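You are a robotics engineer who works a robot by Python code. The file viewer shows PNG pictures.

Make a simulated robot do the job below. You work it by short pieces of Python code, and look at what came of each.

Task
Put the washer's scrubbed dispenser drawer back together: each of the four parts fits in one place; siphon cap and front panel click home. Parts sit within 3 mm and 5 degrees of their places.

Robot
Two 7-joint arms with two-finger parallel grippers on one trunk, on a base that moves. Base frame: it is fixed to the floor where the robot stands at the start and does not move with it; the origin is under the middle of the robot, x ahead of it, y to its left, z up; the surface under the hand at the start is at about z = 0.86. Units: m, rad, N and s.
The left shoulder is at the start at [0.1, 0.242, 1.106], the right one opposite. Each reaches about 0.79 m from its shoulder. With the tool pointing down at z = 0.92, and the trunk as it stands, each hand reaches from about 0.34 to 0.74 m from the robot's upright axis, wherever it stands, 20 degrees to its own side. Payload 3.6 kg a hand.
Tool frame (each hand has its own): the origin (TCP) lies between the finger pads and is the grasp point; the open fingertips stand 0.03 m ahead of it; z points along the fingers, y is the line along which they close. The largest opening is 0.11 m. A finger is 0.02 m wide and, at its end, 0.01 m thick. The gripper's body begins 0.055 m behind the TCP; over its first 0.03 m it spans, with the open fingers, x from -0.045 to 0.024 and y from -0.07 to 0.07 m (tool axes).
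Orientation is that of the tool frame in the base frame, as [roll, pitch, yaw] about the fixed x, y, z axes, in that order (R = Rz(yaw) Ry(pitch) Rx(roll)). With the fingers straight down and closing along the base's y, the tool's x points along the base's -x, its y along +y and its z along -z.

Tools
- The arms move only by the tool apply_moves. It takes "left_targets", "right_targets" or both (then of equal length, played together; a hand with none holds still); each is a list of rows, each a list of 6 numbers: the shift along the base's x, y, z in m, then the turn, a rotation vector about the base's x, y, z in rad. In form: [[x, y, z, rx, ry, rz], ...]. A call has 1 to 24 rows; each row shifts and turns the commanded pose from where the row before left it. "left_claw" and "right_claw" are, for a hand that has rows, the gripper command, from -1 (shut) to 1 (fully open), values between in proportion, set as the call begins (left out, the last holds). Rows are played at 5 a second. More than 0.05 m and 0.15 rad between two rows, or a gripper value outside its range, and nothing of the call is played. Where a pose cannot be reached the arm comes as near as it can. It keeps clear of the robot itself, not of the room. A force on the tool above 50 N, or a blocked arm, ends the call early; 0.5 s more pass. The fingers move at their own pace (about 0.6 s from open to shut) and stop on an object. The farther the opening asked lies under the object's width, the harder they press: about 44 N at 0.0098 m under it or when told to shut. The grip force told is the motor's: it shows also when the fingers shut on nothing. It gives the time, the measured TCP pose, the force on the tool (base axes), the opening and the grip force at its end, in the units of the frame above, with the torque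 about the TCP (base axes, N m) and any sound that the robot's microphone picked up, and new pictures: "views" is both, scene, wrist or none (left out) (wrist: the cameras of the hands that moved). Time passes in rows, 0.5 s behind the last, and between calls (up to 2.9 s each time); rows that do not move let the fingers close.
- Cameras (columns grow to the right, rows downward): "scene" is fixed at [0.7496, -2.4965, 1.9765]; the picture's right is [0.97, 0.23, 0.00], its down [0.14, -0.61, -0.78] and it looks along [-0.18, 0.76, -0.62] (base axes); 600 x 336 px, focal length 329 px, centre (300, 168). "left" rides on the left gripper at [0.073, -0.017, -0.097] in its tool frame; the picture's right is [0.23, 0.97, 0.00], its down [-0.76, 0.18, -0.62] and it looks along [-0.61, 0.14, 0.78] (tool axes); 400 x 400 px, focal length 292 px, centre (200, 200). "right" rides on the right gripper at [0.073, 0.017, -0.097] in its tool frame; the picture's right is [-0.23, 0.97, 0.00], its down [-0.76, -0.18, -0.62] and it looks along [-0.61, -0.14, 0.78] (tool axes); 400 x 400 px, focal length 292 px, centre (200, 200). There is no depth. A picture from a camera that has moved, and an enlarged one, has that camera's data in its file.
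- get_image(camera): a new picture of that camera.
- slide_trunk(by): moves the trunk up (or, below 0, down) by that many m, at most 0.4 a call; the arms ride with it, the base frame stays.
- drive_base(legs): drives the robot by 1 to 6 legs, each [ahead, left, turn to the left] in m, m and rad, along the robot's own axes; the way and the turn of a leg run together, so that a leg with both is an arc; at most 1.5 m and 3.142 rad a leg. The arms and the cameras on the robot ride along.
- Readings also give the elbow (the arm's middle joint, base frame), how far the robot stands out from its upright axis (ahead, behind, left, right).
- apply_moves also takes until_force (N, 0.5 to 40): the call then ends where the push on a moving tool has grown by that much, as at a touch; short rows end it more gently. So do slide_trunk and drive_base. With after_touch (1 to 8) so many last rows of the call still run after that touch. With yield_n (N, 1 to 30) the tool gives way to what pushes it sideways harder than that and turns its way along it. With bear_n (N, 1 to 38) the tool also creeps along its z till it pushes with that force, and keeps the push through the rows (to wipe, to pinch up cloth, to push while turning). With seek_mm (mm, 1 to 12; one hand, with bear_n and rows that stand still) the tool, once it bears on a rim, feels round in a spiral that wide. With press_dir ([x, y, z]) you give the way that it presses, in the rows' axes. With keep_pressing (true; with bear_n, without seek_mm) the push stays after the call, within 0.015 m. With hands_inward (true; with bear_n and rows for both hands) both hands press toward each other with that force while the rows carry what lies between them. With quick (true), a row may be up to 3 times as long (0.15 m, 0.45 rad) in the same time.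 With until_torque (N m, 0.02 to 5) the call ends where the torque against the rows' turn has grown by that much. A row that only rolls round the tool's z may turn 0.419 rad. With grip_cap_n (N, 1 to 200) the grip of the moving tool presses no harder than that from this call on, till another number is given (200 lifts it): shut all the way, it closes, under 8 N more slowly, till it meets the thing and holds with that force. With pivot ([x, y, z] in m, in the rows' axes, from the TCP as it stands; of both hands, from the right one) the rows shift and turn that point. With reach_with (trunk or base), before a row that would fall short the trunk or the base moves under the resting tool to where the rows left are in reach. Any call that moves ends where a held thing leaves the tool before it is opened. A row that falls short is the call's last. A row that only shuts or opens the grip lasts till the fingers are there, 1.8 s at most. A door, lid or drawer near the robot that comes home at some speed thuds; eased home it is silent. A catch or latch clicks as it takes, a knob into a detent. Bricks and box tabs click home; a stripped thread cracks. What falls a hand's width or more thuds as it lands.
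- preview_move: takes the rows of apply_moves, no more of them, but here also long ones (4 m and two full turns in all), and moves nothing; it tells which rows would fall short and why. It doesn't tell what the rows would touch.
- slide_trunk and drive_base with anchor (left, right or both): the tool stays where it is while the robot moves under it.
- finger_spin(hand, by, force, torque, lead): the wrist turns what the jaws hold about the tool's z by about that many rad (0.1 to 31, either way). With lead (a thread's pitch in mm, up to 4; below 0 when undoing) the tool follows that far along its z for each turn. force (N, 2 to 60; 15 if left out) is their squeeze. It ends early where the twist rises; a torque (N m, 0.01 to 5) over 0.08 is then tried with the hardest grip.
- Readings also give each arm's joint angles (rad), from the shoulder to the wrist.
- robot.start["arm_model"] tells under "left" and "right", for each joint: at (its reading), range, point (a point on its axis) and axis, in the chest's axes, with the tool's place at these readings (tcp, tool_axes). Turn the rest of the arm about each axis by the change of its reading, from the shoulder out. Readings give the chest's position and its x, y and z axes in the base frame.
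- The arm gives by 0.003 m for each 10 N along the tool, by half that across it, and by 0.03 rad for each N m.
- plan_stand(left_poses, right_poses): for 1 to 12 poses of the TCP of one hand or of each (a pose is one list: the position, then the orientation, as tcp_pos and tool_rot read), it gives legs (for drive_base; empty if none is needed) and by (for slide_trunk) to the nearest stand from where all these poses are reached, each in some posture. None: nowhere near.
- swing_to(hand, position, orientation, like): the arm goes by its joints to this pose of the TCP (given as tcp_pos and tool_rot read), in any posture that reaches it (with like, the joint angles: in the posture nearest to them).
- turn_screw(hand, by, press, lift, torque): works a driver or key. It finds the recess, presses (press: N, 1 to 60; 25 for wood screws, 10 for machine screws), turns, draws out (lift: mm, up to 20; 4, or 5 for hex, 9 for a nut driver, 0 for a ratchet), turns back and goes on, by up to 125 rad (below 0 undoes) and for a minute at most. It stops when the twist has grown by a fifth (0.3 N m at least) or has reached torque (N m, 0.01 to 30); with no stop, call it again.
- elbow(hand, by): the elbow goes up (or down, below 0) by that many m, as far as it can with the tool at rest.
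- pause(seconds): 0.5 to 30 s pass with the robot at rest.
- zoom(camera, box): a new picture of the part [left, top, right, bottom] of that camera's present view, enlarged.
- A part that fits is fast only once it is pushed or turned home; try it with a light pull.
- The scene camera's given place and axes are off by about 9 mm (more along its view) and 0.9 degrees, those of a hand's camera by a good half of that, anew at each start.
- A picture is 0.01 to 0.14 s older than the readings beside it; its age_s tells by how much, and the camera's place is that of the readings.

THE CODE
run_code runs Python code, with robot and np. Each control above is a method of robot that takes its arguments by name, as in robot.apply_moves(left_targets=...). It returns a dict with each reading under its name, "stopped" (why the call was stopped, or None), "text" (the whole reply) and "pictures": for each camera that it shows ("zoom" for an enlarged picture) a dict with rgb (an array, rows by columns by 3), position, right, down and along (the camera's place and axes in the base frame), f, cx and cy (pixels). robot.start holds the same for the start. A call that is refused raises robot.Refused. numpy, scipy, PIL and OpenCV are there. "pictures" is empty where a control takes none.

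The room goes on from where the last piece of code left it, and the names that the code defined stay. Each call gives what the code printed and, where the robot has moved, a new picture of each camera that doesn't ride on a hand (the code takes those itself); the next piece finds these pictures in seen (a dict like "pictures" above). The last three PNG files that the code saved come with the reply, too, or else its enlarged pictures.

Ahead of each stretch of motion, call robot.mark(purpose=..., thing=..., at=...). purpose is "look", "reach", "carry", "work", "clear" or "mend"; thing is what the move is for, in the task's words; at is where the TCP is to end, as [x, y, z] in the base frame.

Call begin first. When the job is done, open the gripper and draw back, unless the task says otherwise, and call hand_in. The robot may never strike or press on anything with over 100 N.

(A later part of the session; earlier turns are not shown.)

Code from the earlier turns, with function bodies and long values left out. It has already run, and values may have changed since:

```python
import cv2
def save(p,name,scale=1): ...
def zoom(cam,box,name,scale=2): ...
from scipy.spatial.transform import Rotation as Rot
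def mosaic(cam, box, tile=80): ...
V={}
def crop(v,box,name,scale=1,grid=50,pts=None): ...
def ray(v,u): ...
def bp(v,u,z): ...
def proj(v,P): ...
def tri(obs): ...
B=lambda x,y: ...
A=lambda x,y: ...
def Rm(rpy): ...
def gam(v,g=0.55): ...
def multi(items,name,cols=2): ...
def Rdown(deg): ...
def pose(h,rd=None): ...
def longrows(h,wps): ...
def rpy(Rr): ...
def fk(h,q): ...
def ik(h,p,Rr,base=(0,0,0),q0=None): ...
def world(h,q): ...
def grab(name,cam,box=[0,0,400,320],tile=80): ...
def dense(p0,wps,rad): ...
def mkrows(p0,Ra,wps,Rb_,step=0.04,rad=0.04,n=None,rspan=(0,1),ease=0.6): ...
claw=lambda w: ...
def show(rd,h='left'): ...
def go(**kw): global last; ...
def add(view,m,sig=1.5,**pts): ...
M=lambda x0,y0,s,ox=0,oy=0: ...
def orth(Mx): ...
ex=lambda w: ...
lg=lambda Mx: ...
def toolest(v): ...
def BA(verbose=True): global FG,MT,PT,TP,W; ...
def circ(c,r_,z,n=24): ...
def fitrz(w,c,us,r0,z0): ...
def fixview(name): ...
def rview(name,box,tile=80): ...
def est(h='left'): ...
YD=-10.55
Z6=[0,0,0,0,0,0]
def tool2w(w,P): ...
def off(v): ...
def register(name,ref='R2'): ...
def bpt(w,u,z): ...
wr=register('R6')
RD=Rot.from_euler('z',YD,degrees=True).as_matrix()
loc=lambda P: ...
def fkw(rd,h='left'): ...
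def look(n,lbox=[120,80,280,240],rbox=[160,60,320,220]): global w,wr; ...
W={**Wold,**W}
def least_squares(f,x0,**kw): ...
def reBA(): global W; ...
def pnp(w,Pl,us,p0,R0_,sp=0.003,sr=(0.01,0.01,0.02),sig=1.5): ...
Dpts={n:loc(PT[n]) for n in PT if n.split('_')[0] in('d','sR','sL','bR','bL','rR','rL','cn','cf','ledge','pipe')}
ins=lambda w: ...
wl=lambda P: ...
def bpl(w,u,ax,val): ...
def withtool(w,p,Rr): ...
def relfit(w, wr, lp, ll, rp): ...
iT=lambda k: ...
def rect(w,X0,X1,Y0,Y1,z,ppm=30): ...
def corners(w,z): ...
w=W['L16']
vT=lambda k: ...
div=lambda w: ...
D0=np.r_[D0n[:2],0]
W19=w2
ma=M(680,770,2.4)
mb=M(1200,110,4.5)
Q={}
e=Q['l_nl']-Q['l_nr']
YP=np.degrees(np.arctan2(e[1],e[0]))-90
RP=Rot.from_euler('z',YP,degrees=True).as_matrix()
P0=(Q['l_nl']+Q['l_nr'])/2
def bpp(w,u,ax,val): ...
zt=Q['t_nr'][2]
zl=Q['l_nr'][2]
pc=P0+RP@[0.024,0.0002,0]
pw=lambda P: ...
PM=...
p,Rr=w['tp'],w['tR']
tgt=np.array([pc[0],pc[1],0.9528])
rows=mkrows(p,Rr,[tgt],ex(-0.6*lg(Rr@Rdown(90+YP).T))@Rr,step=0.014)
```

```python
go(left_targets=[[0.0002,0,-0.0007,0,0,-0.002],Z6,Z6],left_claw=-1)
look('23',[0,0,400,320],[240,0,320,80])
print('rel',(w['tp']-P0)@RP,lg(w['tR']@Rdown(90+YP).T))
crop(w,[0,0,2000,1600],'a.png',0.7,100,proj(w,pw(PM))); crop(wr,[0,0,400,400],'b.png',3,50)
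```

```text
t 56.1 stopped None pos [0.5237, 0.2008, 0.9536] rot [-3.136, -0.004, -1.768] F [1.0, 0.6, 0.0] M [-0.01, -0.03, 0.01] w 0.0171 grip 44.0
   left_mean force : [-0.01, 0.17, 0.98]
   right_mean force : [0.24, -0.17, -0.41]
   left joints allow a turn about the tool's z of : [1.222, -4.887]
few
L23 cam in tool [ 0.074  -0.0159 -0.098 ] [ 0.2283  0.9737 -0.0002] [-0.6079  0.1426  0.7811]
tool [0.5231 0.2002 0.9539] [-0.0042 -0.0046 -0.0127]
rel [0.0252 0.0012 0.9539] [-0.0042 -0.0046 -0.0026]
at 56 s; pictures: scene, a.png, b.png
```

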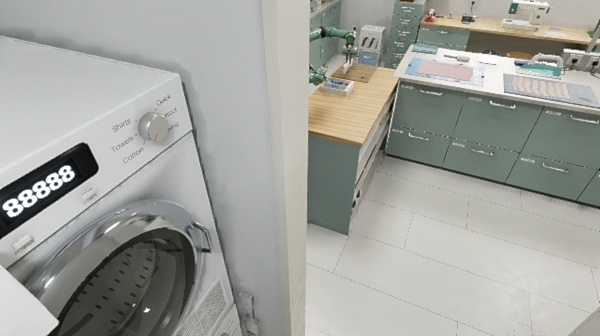

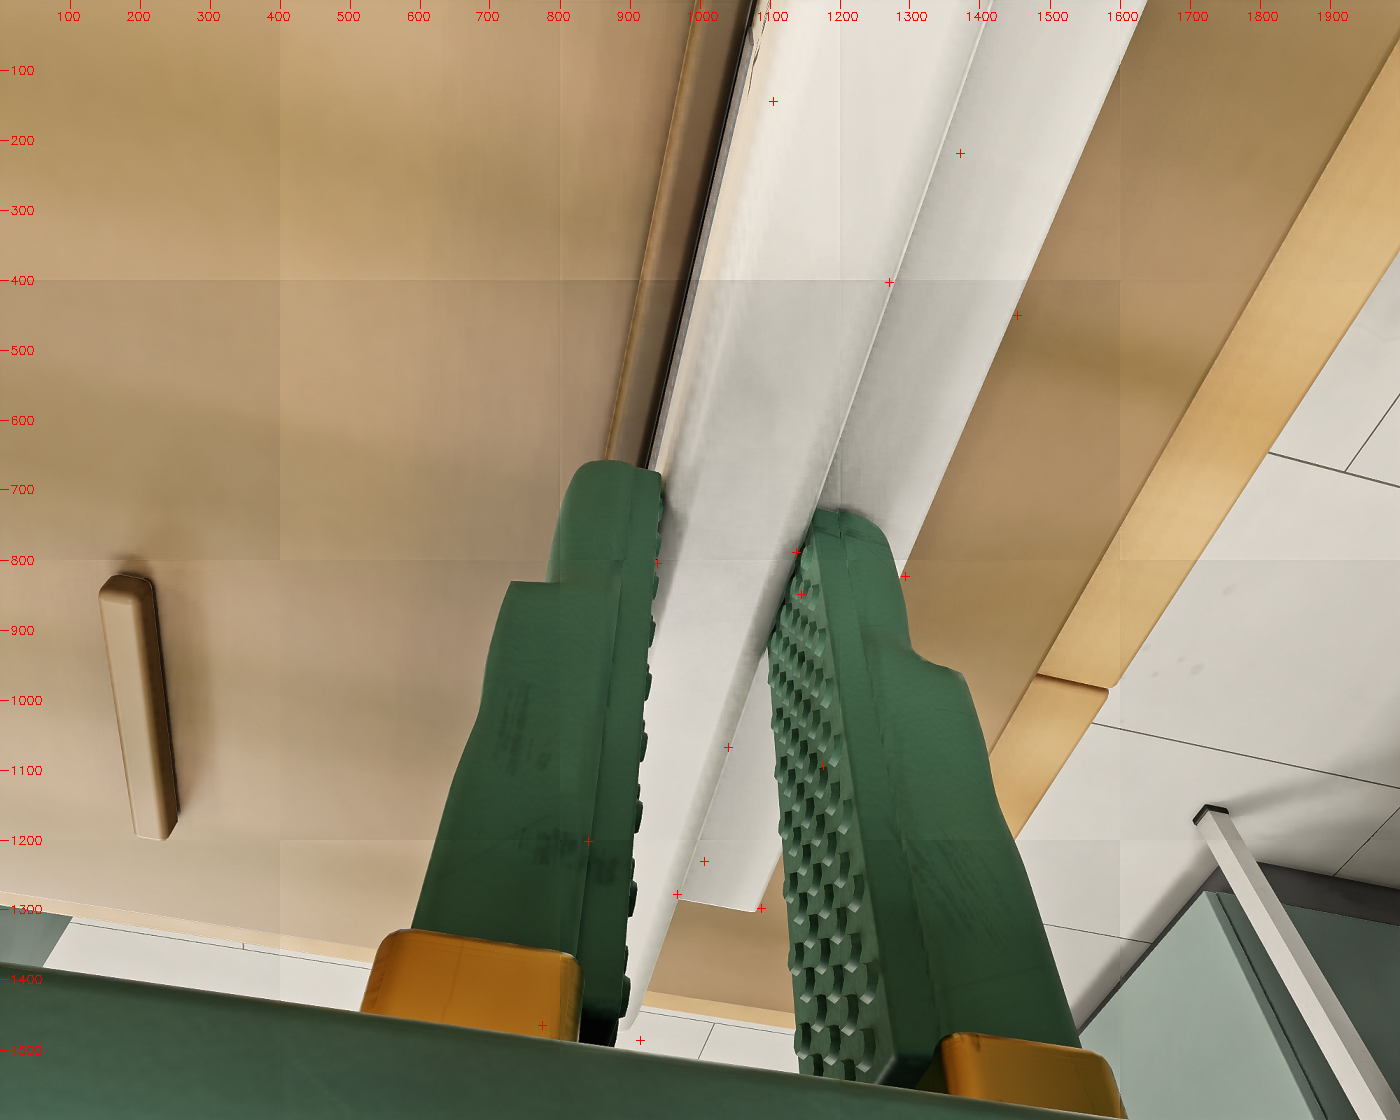

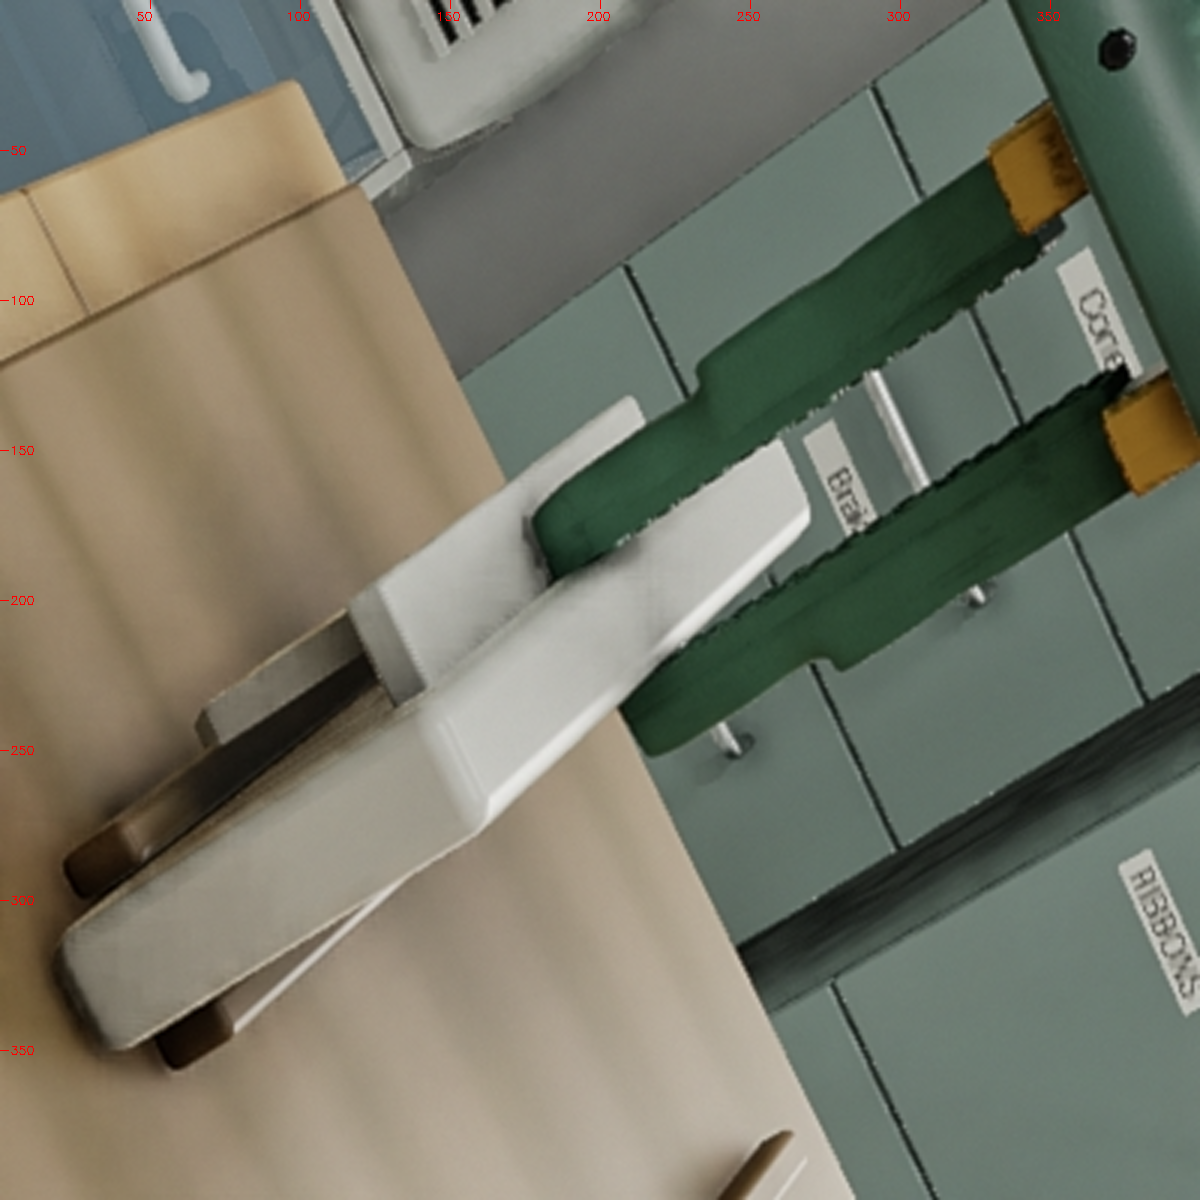

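```python
def staticview(n): return dict(V[n],**{k:W['R2'][k] for k in('position','right','down','along')})
ws=staticview('R21'); m=M(0,0,1.2)
o=dict(sR_fl=(845,1188),sR_nr=(786,1248),sR_fr=(799,1269),sL_nr=(920,1017),sL_fr=(931,1035),d_fl=(1001,954),d_fr=(778,1364),d_nr=(176,513),d_nl=(603,274))
pD,RDn=pnp(ws,[Dpts[k]-[0,0,.9095] for k in o],[m(*u) for u in o.values()],D0+[0,0,.9095],RD,sp=np.array([.005,.005,.0002]),sr=(.0005,.0005,.02))
ppT=np.array([0.0005,0.024,0.0305]); pRT=ex([0,0,0.0026])@w['tR'].T@RP; print(lg(Rdown(90)@pRT))
pRT=Rdown(90).T@ex([0.003,0,0])
goal=pD+RDn@[0.0945-0.0039+0.003,0,0.039]; Rg=RDn@pRT.T; tgt=goal-Rg@ppT; print(tgt,lg(Rg@Rdown(90+YD).T))
p,Rr=np.array([0.5224,0.2001,0.953]),ex([0,0,0.003])@w['tR']
robot.mark(purpose='carry',thing='front panel',at=[tgt[0]-0.003,tgt[1],0.947])
rows=mkrows(p,Rr,[[p[0],p[1],1.025],[tgt[0]+0.006,tgt[1],1.025],tgt],Rg,step=0.035,rad=0.03)
print(len(rows),robot.preview_move(left_targets=rows)['text'])
go(left_targets=rows+[Z6])
look('24',[0,0,400,320],[160,40,400,280])
PL=dict(l_nr=[0,-.07,0],l_nl=[0,.07,0],l_fr=[.015,-.07,0],l_nrb=[0,-.07,-.0063],tR_nr=[.0014,-.065,-.031],tR_fr=[.0064,-.065,-.031],tR_nl=[.0014,-.035,-.031],tL_nr=[.0014,.035,-.031],tL_fr=[.0064,.035,-.031],tL_nl=[.0014,.065,-.031])
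pT=lambda k:ppT+pRT@np.array(PL[k])
pts=np.r_[tool2w(w,[pT(k) for k in PL]),wl(list(Dpts.values()))]
crop(w,[0,0,2000,1600],'a.png',0.8,100,proj(w,pts)); crop(wr,[200,400,900,1100],'b.png',2,50,proj(wr,pts))
```

```text
pnp [-2.5 -0.5  0.1  0.  -0.   5.5] res [-0.3  0.5 -1.1  0.  -0.1  0.   0.1 -0.   0.2  0.3  0.2 -0.8 -0.4 -0.7  1.1  0.2 -0.9  0.7]
[ 0.0032  0.0053 -0.    ]
[ 0.6003 -0.2019  0.9791] [-0.0029  0.0005  0.0055]
19 every row is in reach
t 60.4 stopped None pos [0.6015, -0.2018, 0.9796] rot [3.137, 0.001, -1.752] F [-0.4, 0.4, -0.5] M [0.03, -0.03, -0.01] w 0.0171 grip 44.1
   left joints allow a turn about the tool's z of : [1.571, -4.712]
reg 10 [ 0.99  1.26 -0.21 -0.93 -0.14 -5.52] 0.11211091181979782
L24 cam in tool [ 0.073  -0.0162 -0.098 ] [ 0.2275  0.9738 -0.0007] [-0.6059  0.142   0.7828]
tool [ 0.6011 -0.202   0.9798] [0.0013 0.0046 0.0029]
at 60 s; pictures: scene, a.png, b.png
```

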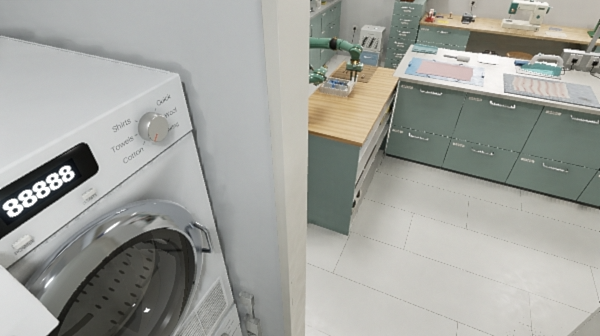

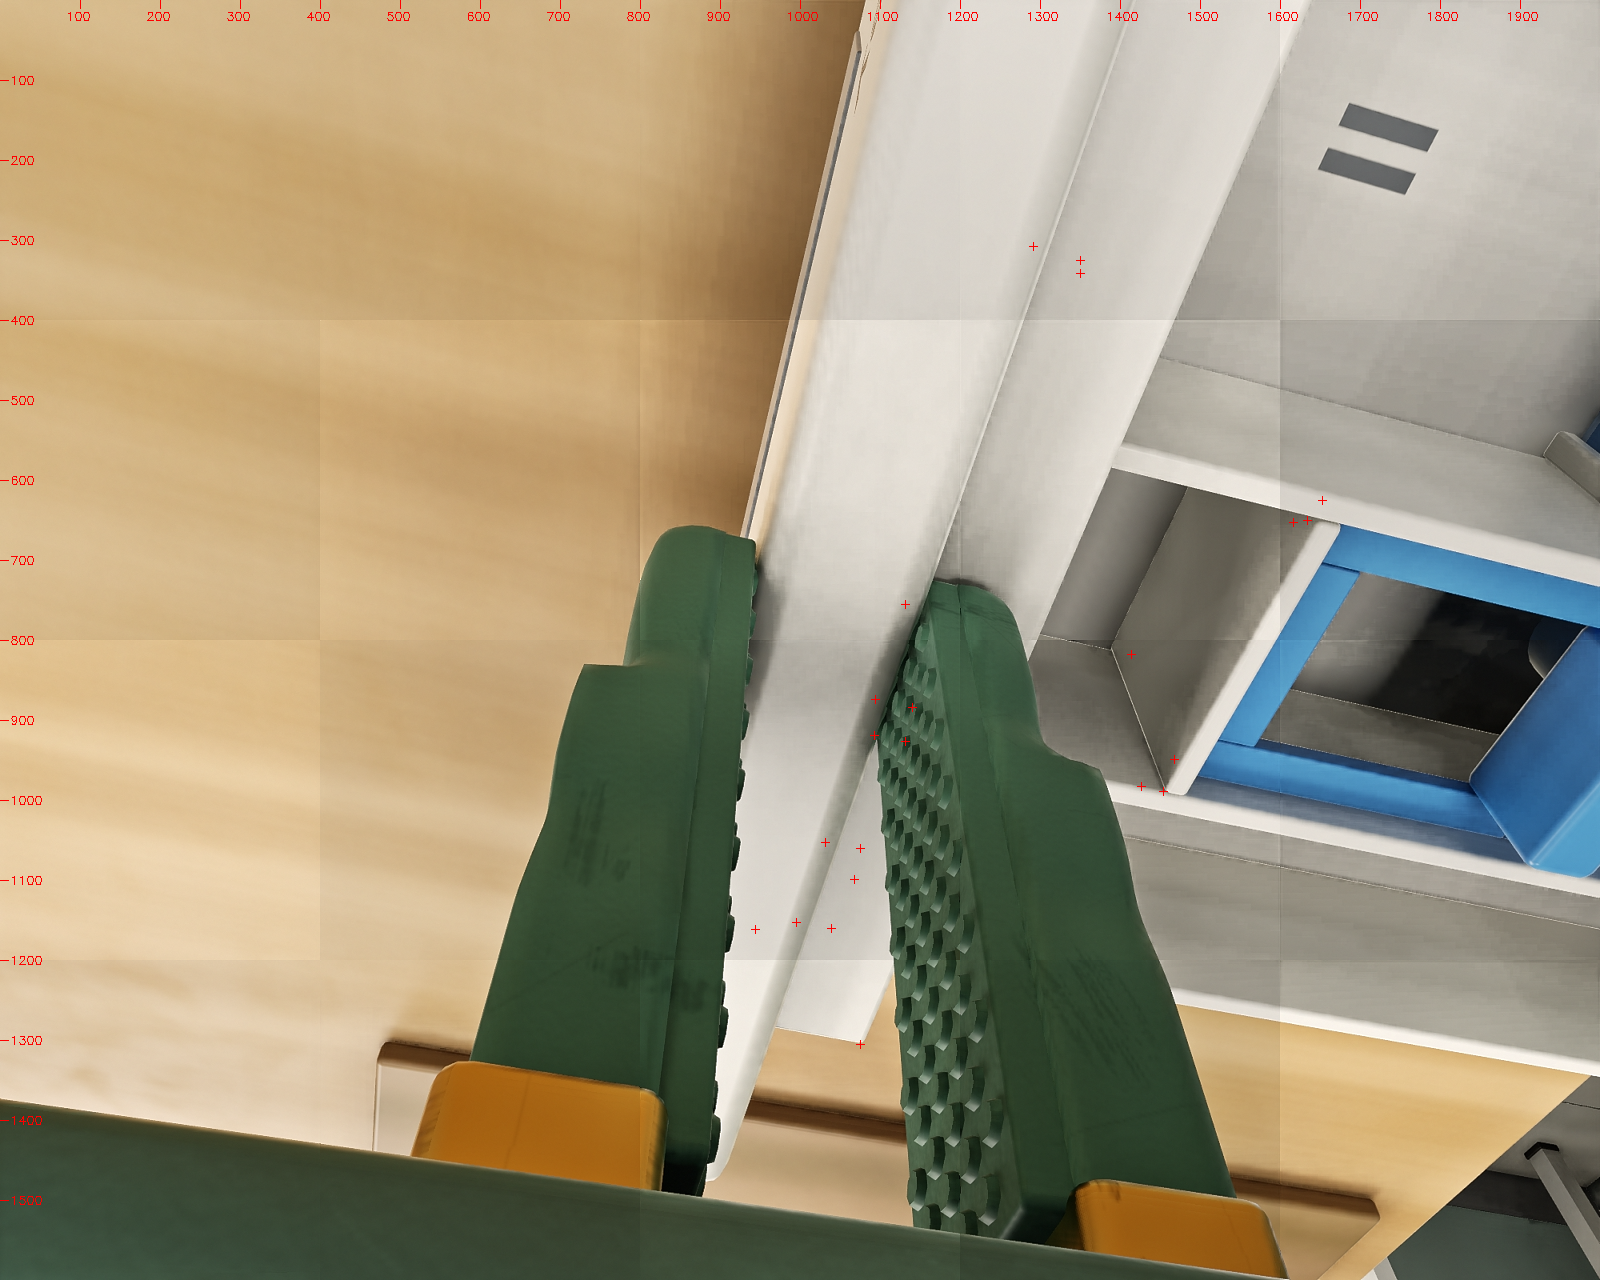

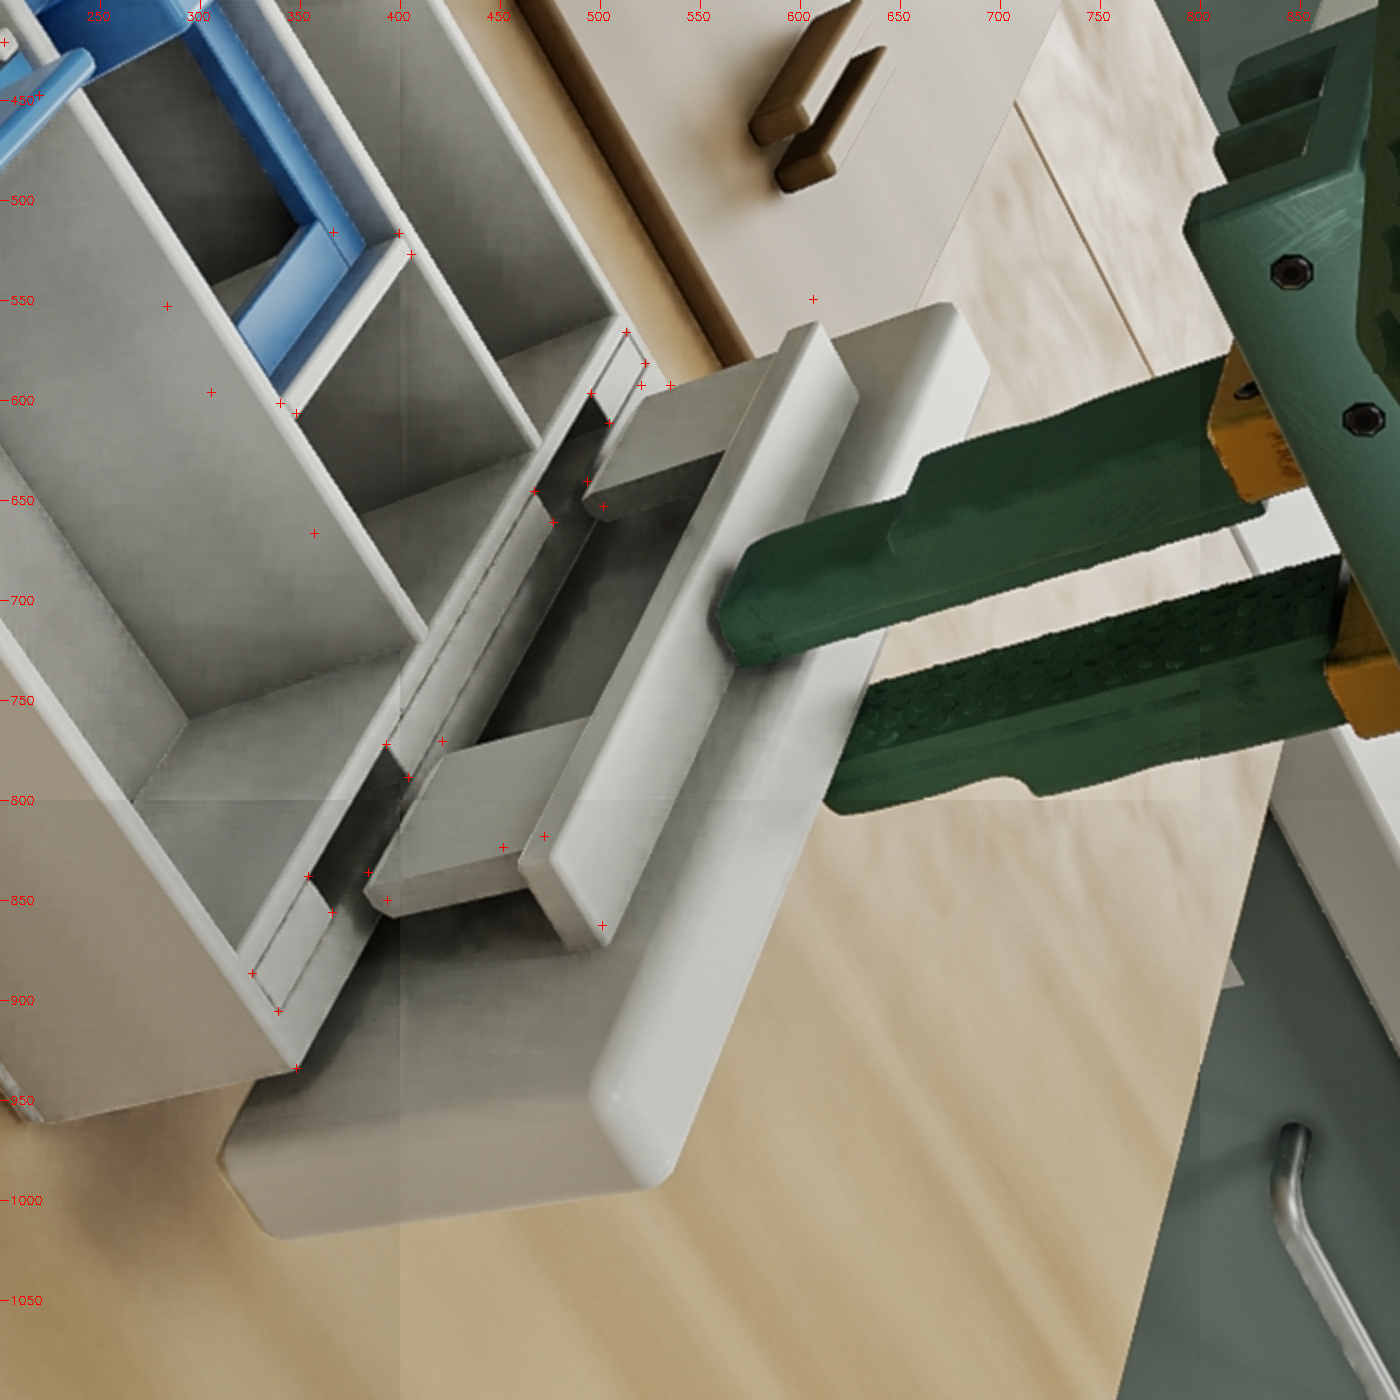

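```python
crop(wr,[320,730,540,900],'a.png',6,20); crop(wr,[440,540,660,700],'b.png',6,20)
multi([(w,[900,1180,1200,1380],3,50),(w,[1330,700,1630,1060],2.5,50)],'c.png')
```

```text
at 60 s; pictures: a.png, b.png, c.png
```

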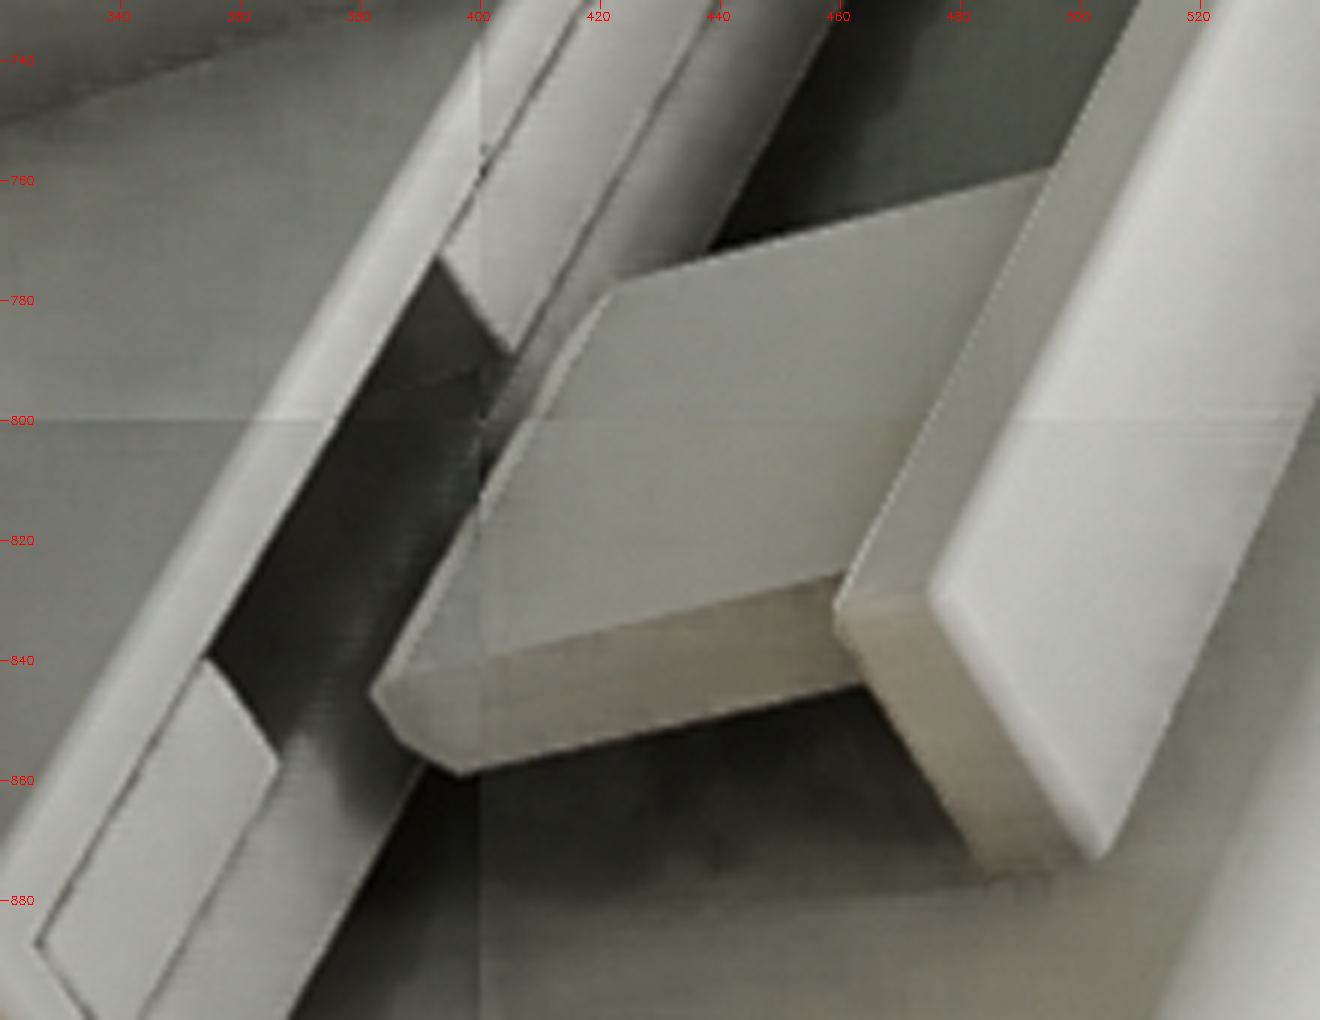

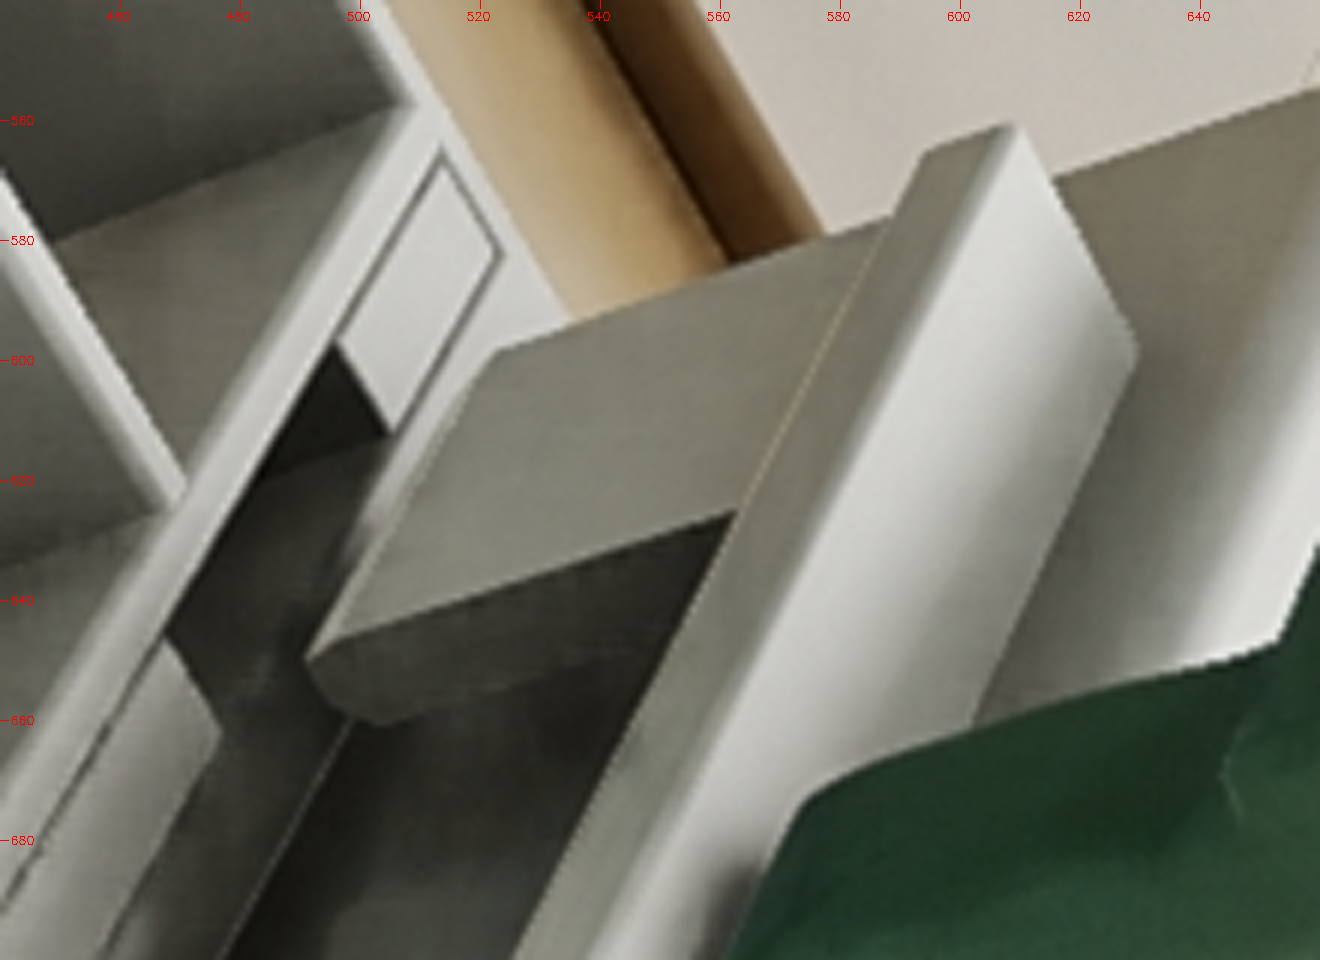

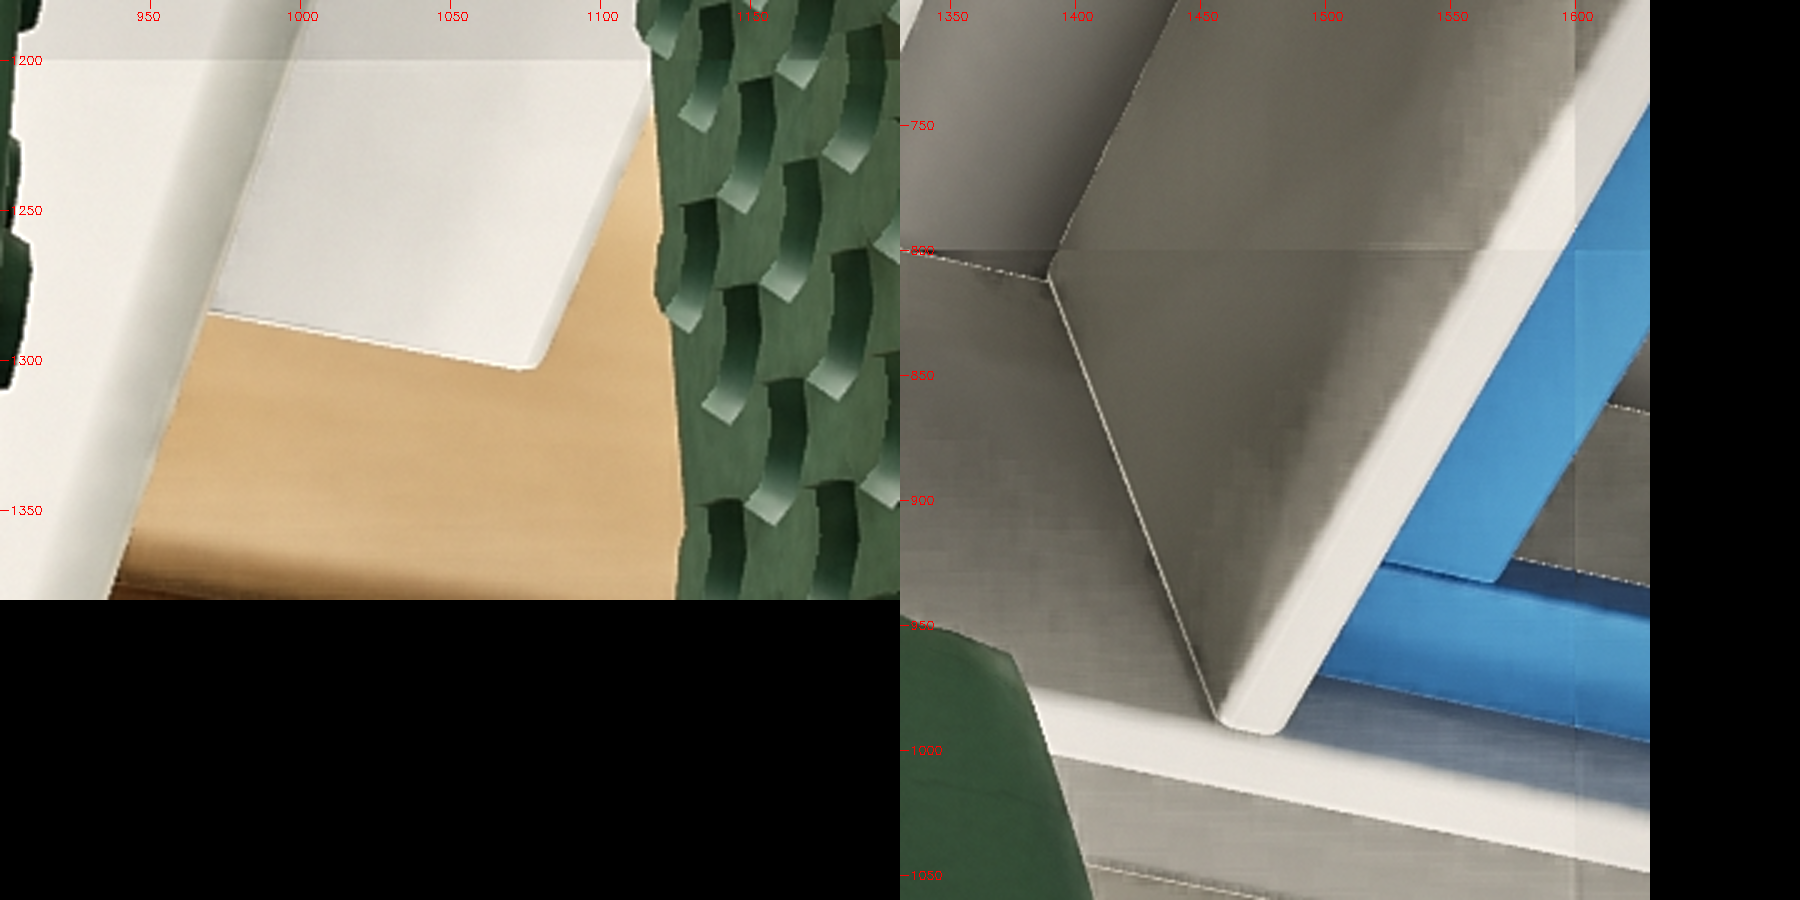

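```python
m=M(0,0,0.8); ma=M(320,730,6); mb=M(440,540,6); mc=M(1330,700,2.5,900)
MK=[bpl(W19,m(*u),2,0.8645) for u in [(439,206),(529,229),(528,247),(438,224),(437,243),(526,266),(525,284),(437,261)]]; print(np.array(MK))
PL.update(l_fl=[.015,.07,0],l_nlb=[0,.07,-.006],l_nrb=[0,-.07,-.006])
def pfit(w,wr,lp,ll,rp,lcorner,lline):
    Pp0=tool2w(w,ppT); Rp0=w['tR']@pRT
    def un(x):
        w2=withtool(w,w['tp']+x[:3],ex(x[3:6])@w['tR']); return w2,tool2w(w2,ppT+x[6:9]),w2['tR']@ex(x[9:12])@pRT
    def f(x):
        w2,pp,Rp=un(x); res=[]
        P=lambda k:pp+Rp@(np.array(PL[k])+([x[12],0,x[13]] if k[0]=='t' else 0))
        for Pl,u in lp: res+=list((proj(w2,wl(Pl))-u)/2.5)
        for u,ax,val,z in ll: res.append((bpl(w2,u,2,z)[ax]-val)/0.00025)
        for k,u in rp: res+=list((proj(wr,P(k))-u)/0.8)
        res+=list((proj(w2,P('l_nl'))-lcorner)/2)
        a,b=proj(w2,P('l_nl')),proj(w2,pp+Rp@[0,-0.05,0]); n=np.array([-(b-a)[1],(b-a)[0]]);n/=np.linalg.norm(n)
        for u in lline: res.append(n@(u-a)/2)
        return np.r_[res,x[:3]/[.004,.004,.001],x[3:6]/[.002,.002,.01],x[6:9]/.001,x[9:12]/.006,x[12]/.0004,x[13]/.001]
    so=least_squares(f,np.zeros(14),x_scale=.001); print((so.x*1000).round(2),'\n',so.fun.round(1))
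    w2,pp,Rp=un(so.x)
    for y in(-.05,.05): print('tongue centre',loc(pp+Rp@[.0039+so.x[12],y,-.031+so.x[13]]))
    print('rot',lg(RD.T@Rp)); return w2,pp,Rp
lp=[(P,m(*u)) for P,u in zip(MK,[(1349,103),(1439,130),(1427,152),(1339,125),(1329,148),(1416,174),(1406,195),(1318,169)])]+[([.0488,.0408,.8644],mc(1048,282))]
ll=[(m(1113,467),1,-.0102,.9095),(m(1590,585),1,-.0102,.9095),(mc(1055,755),1,.0447,.9095),(mc(1645,871),1,.0447,.9095),(mc(1320,672),0,.045,.9095),(mc(1640,120),0,.045,.9095),(m(1180,1004),1,.0898,.9095),(m(1590,1075),1,.0898,.9095)]
rp=[('tR_nr',ma(392,680)),('tR_fr',ma(458,775)),('tR_nl',ma(616,286)),('l_nr',ma(930,598)),('l_fr',ma(1100,862)),('l_nrb',ma(828,616)),('tL_nr',mb(325,644)),('tL_fr',mb(378,725)),('tL_nl',mb(500,350)),('l_nl',mb(1014,118)),('l_fl',mb(1142,345))]
lc=np.array(M(900,1180,3)(536,376)); lli=[np.array(m(1176,318)),np.array(m(1030,657)),np.array(m(1111,468))]
w2,pp,Rp=pfit(w,wr,lp,ll,rp,lc,lli)
print('slots',np.mean([Dpts[k] for k in Dpts if k[:2]=='sR'],0),np.mean([Dpts[k] for k in Dpts if k[:2]=='sL'],0))
for k,u in dict(sR_nl=ma(438,253),sR_fl=ma(512,357),sR_nr=ma(206,657),sR_fr=ma(281,765),sL_nl=mb(337,342),sL_fl=mb(392,435),sL_nr=mb(165,636),sL_fr=mb(221,735)).items(): print(k,bpl(wr,u,2,.9096))
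```

```text
[[ 0.0525 -0.0548  0.8645]
 [ 0.0378 -0.0548  0.8645]
 [ 0.0377 -0.052   0.8645]
 [ 0.0525 -0.052   0.8645]
 [ 0.0526 -0.049   0.8645]
 [ 0.0377 -0.0489  0.8645]
 [ 0.0376 -0.0459  0.8645]
 [ 0.0524 -0.0461  0.8645]]
[ 3.52  0.09 -1.03 -0.6   0.97 -0.55  0.87  0.24 -0.25 -6.23 -1.47 -0.67 -0.57 -0.07] 
 [ 0.1  0.3 -0.3  0.4  0.5 -0.  -0.  -0.1 -0.4 -0.5  0.   0.  -0.2  0.   0.5 -0.5 -0.5 -0.8 -1.1 -0.5  0.3 -0.1 -0.1  0.8 -0.1  0.1  1.2  0.6 -1.  -1.8  0.1
  0.8  1.  -1.   0.7 -0.7 -2.3  1.4  1.5  0.4 -0.1 -0.7 -1.4  1.4  0.6 -1.   0.3 -0.4  0.4 -0.7  0.3  0.2  0.   0.9  0.  -1.  -0.3  0.5 -0.1  0.9  0.2 -0.3
 -1.  -0.2 -0.1 -1.4 -0.1]
tongue centre [ 0.0982 -0.0503  0.9174]
tongue centre [0.0979 0.0497 0.9178]
rot [0.0041 0.0118 0.003 ]
slots [ 0.0943 -0.0504  0.9097] [0.0945 0.0499 0.9097]
sR_nl [ 0.0912 -0.0349  0.9096]
sR_fl [ 0.0979 -0.0345  0.9096]
sR_nr [ 0.0913 -0.0661  0.9096]
sR_fr [ 0.0979 -0.066   0.9096]
sL_nl [0.0916 0.0656 0.9096]
sL_fl [0.098  0.0655 0.9096]
sL_nr [0.0915 0.0345 0.9096]
sL_fr [0.0979 0.034  0.9096]
at 60 s; pictures: none, as the robot has not moved
```

```python
d=RD@[-0.0038,0.0001,0]; om=RD@[-0.003,-0.008,-0.004]
go(left_targets=[[d[0]*.5,d[1]*.5,-0.002,*(om/2)]]*2+[Z6])
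Wp,Wrp=w,wr
look('25',[0,0,400,320],[160,40,400,280])
def track(a,b,u,h=22,sr=70):
    g0=cv2.cvtColor(a['rgb'],cv2.COLOR_RGB2GRAY).astype('f4'); g1=cv2.cvtColor(b['rgb'],cv2.COLOR_RGB2GRAY).astype('f4')
    T=cv2.getRectSubPix(g0,(2*h+1,2*h+1),(float(u[0]),float(u[1]))); S=cv2.getRectSubPix(g1,(2*(h+sr)+1,)*2,(float(u[0]),float(u[1])))
    cc=cv2.resize(cv2.matchTemplate(S,T,cv2.TM_CCOEFF_NORMED),None,fx=5,fy=5,interpolation=cv2.INTER_CUBIC); j,i=np.unravel_index(cc.argmax(),cc.shape)
    return np.array(u)+[(i-2)/5-sr,(j-2)/5-sr],cc.max()
lp2=[];rp2=[]
for P,u in lp:
    u2,c_=track(Wp,w,u,30); print('L',(u2-u).round(1),round(c_,2)); lp2.append((P,u2))
for k,u in rp:
    u2,c_=track(Wrp,wr,u,10,30); print(k,(u2-u).round(1),round(c_,2)); rp2.append((k,u2))
crop(w,[0,0,2000,1600],'c.png',0.8,100,[u for _,u in lp2]); crop(wr,[320,730,540,900],'a.png',6,20,[u for _,u in rp2]); crop(wr,[440,540,660,700],'b.png',6,20,[u for _,u in rp2])
```

```text
t 61.2 stopped None pos [0.5984, -0.2015, 0.9752] rot [3.141, -0.01, -1.751] F [0.0, 0.3, -2.2] M [0.04, -0.01, 0.02] w 0.0171 grip 44.2
   left joints allow a turn about the tool's z of : [1.571, -4.712]
reg 8 [ 0.73  1.44 -0.24 -1.23 -0.42 -6.12] 0.08948718013401447
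L25 cam in tool [ 0.0717 -0.0163 -0.0984] [ 0.2268  0.9739 -0.0003] [-0.6083  0.142   0.7808]
tool [ 0.5982 -0.201   0.9757] [-0.0087  0.0026  0.0036]
L [-10.2   2.4] 1.0
L [-8.2  3.4] 1.0
L [-8.2  3.4] 1.0
L [-10.2   2.6] 1.0
L [-10.2   3.4] 1.0
L [-8.2  4. ] 1.0
L [-8.4  4.2] 1.0
L [-10.4   3.6] 1.0
L [-10.6  12. ] 0.88
tR_nr [-13.4  -4.2] 0.97
tR_fr [-11.6  -5.4] 0.88
tR_nl [-5.6 -7. ] 0.88
l_nr [-14.8  -6. ] 1.0
l_fr [-14.6  -6.2] 0.99
l_nrb [-14.8  -5.6] 0.98
tL_nr [-11.6  -4.2] 0.89
tL_fr [-13.6  -3.6] 0.8
tL_nl [-12.6  -3.6] 0.79
l_nl [-15.2  -2.8] 0.98
l_fl [-14.8  -3.2] 1.0
at 61 s; pictures: scene, c.png, a.png, b.png
```

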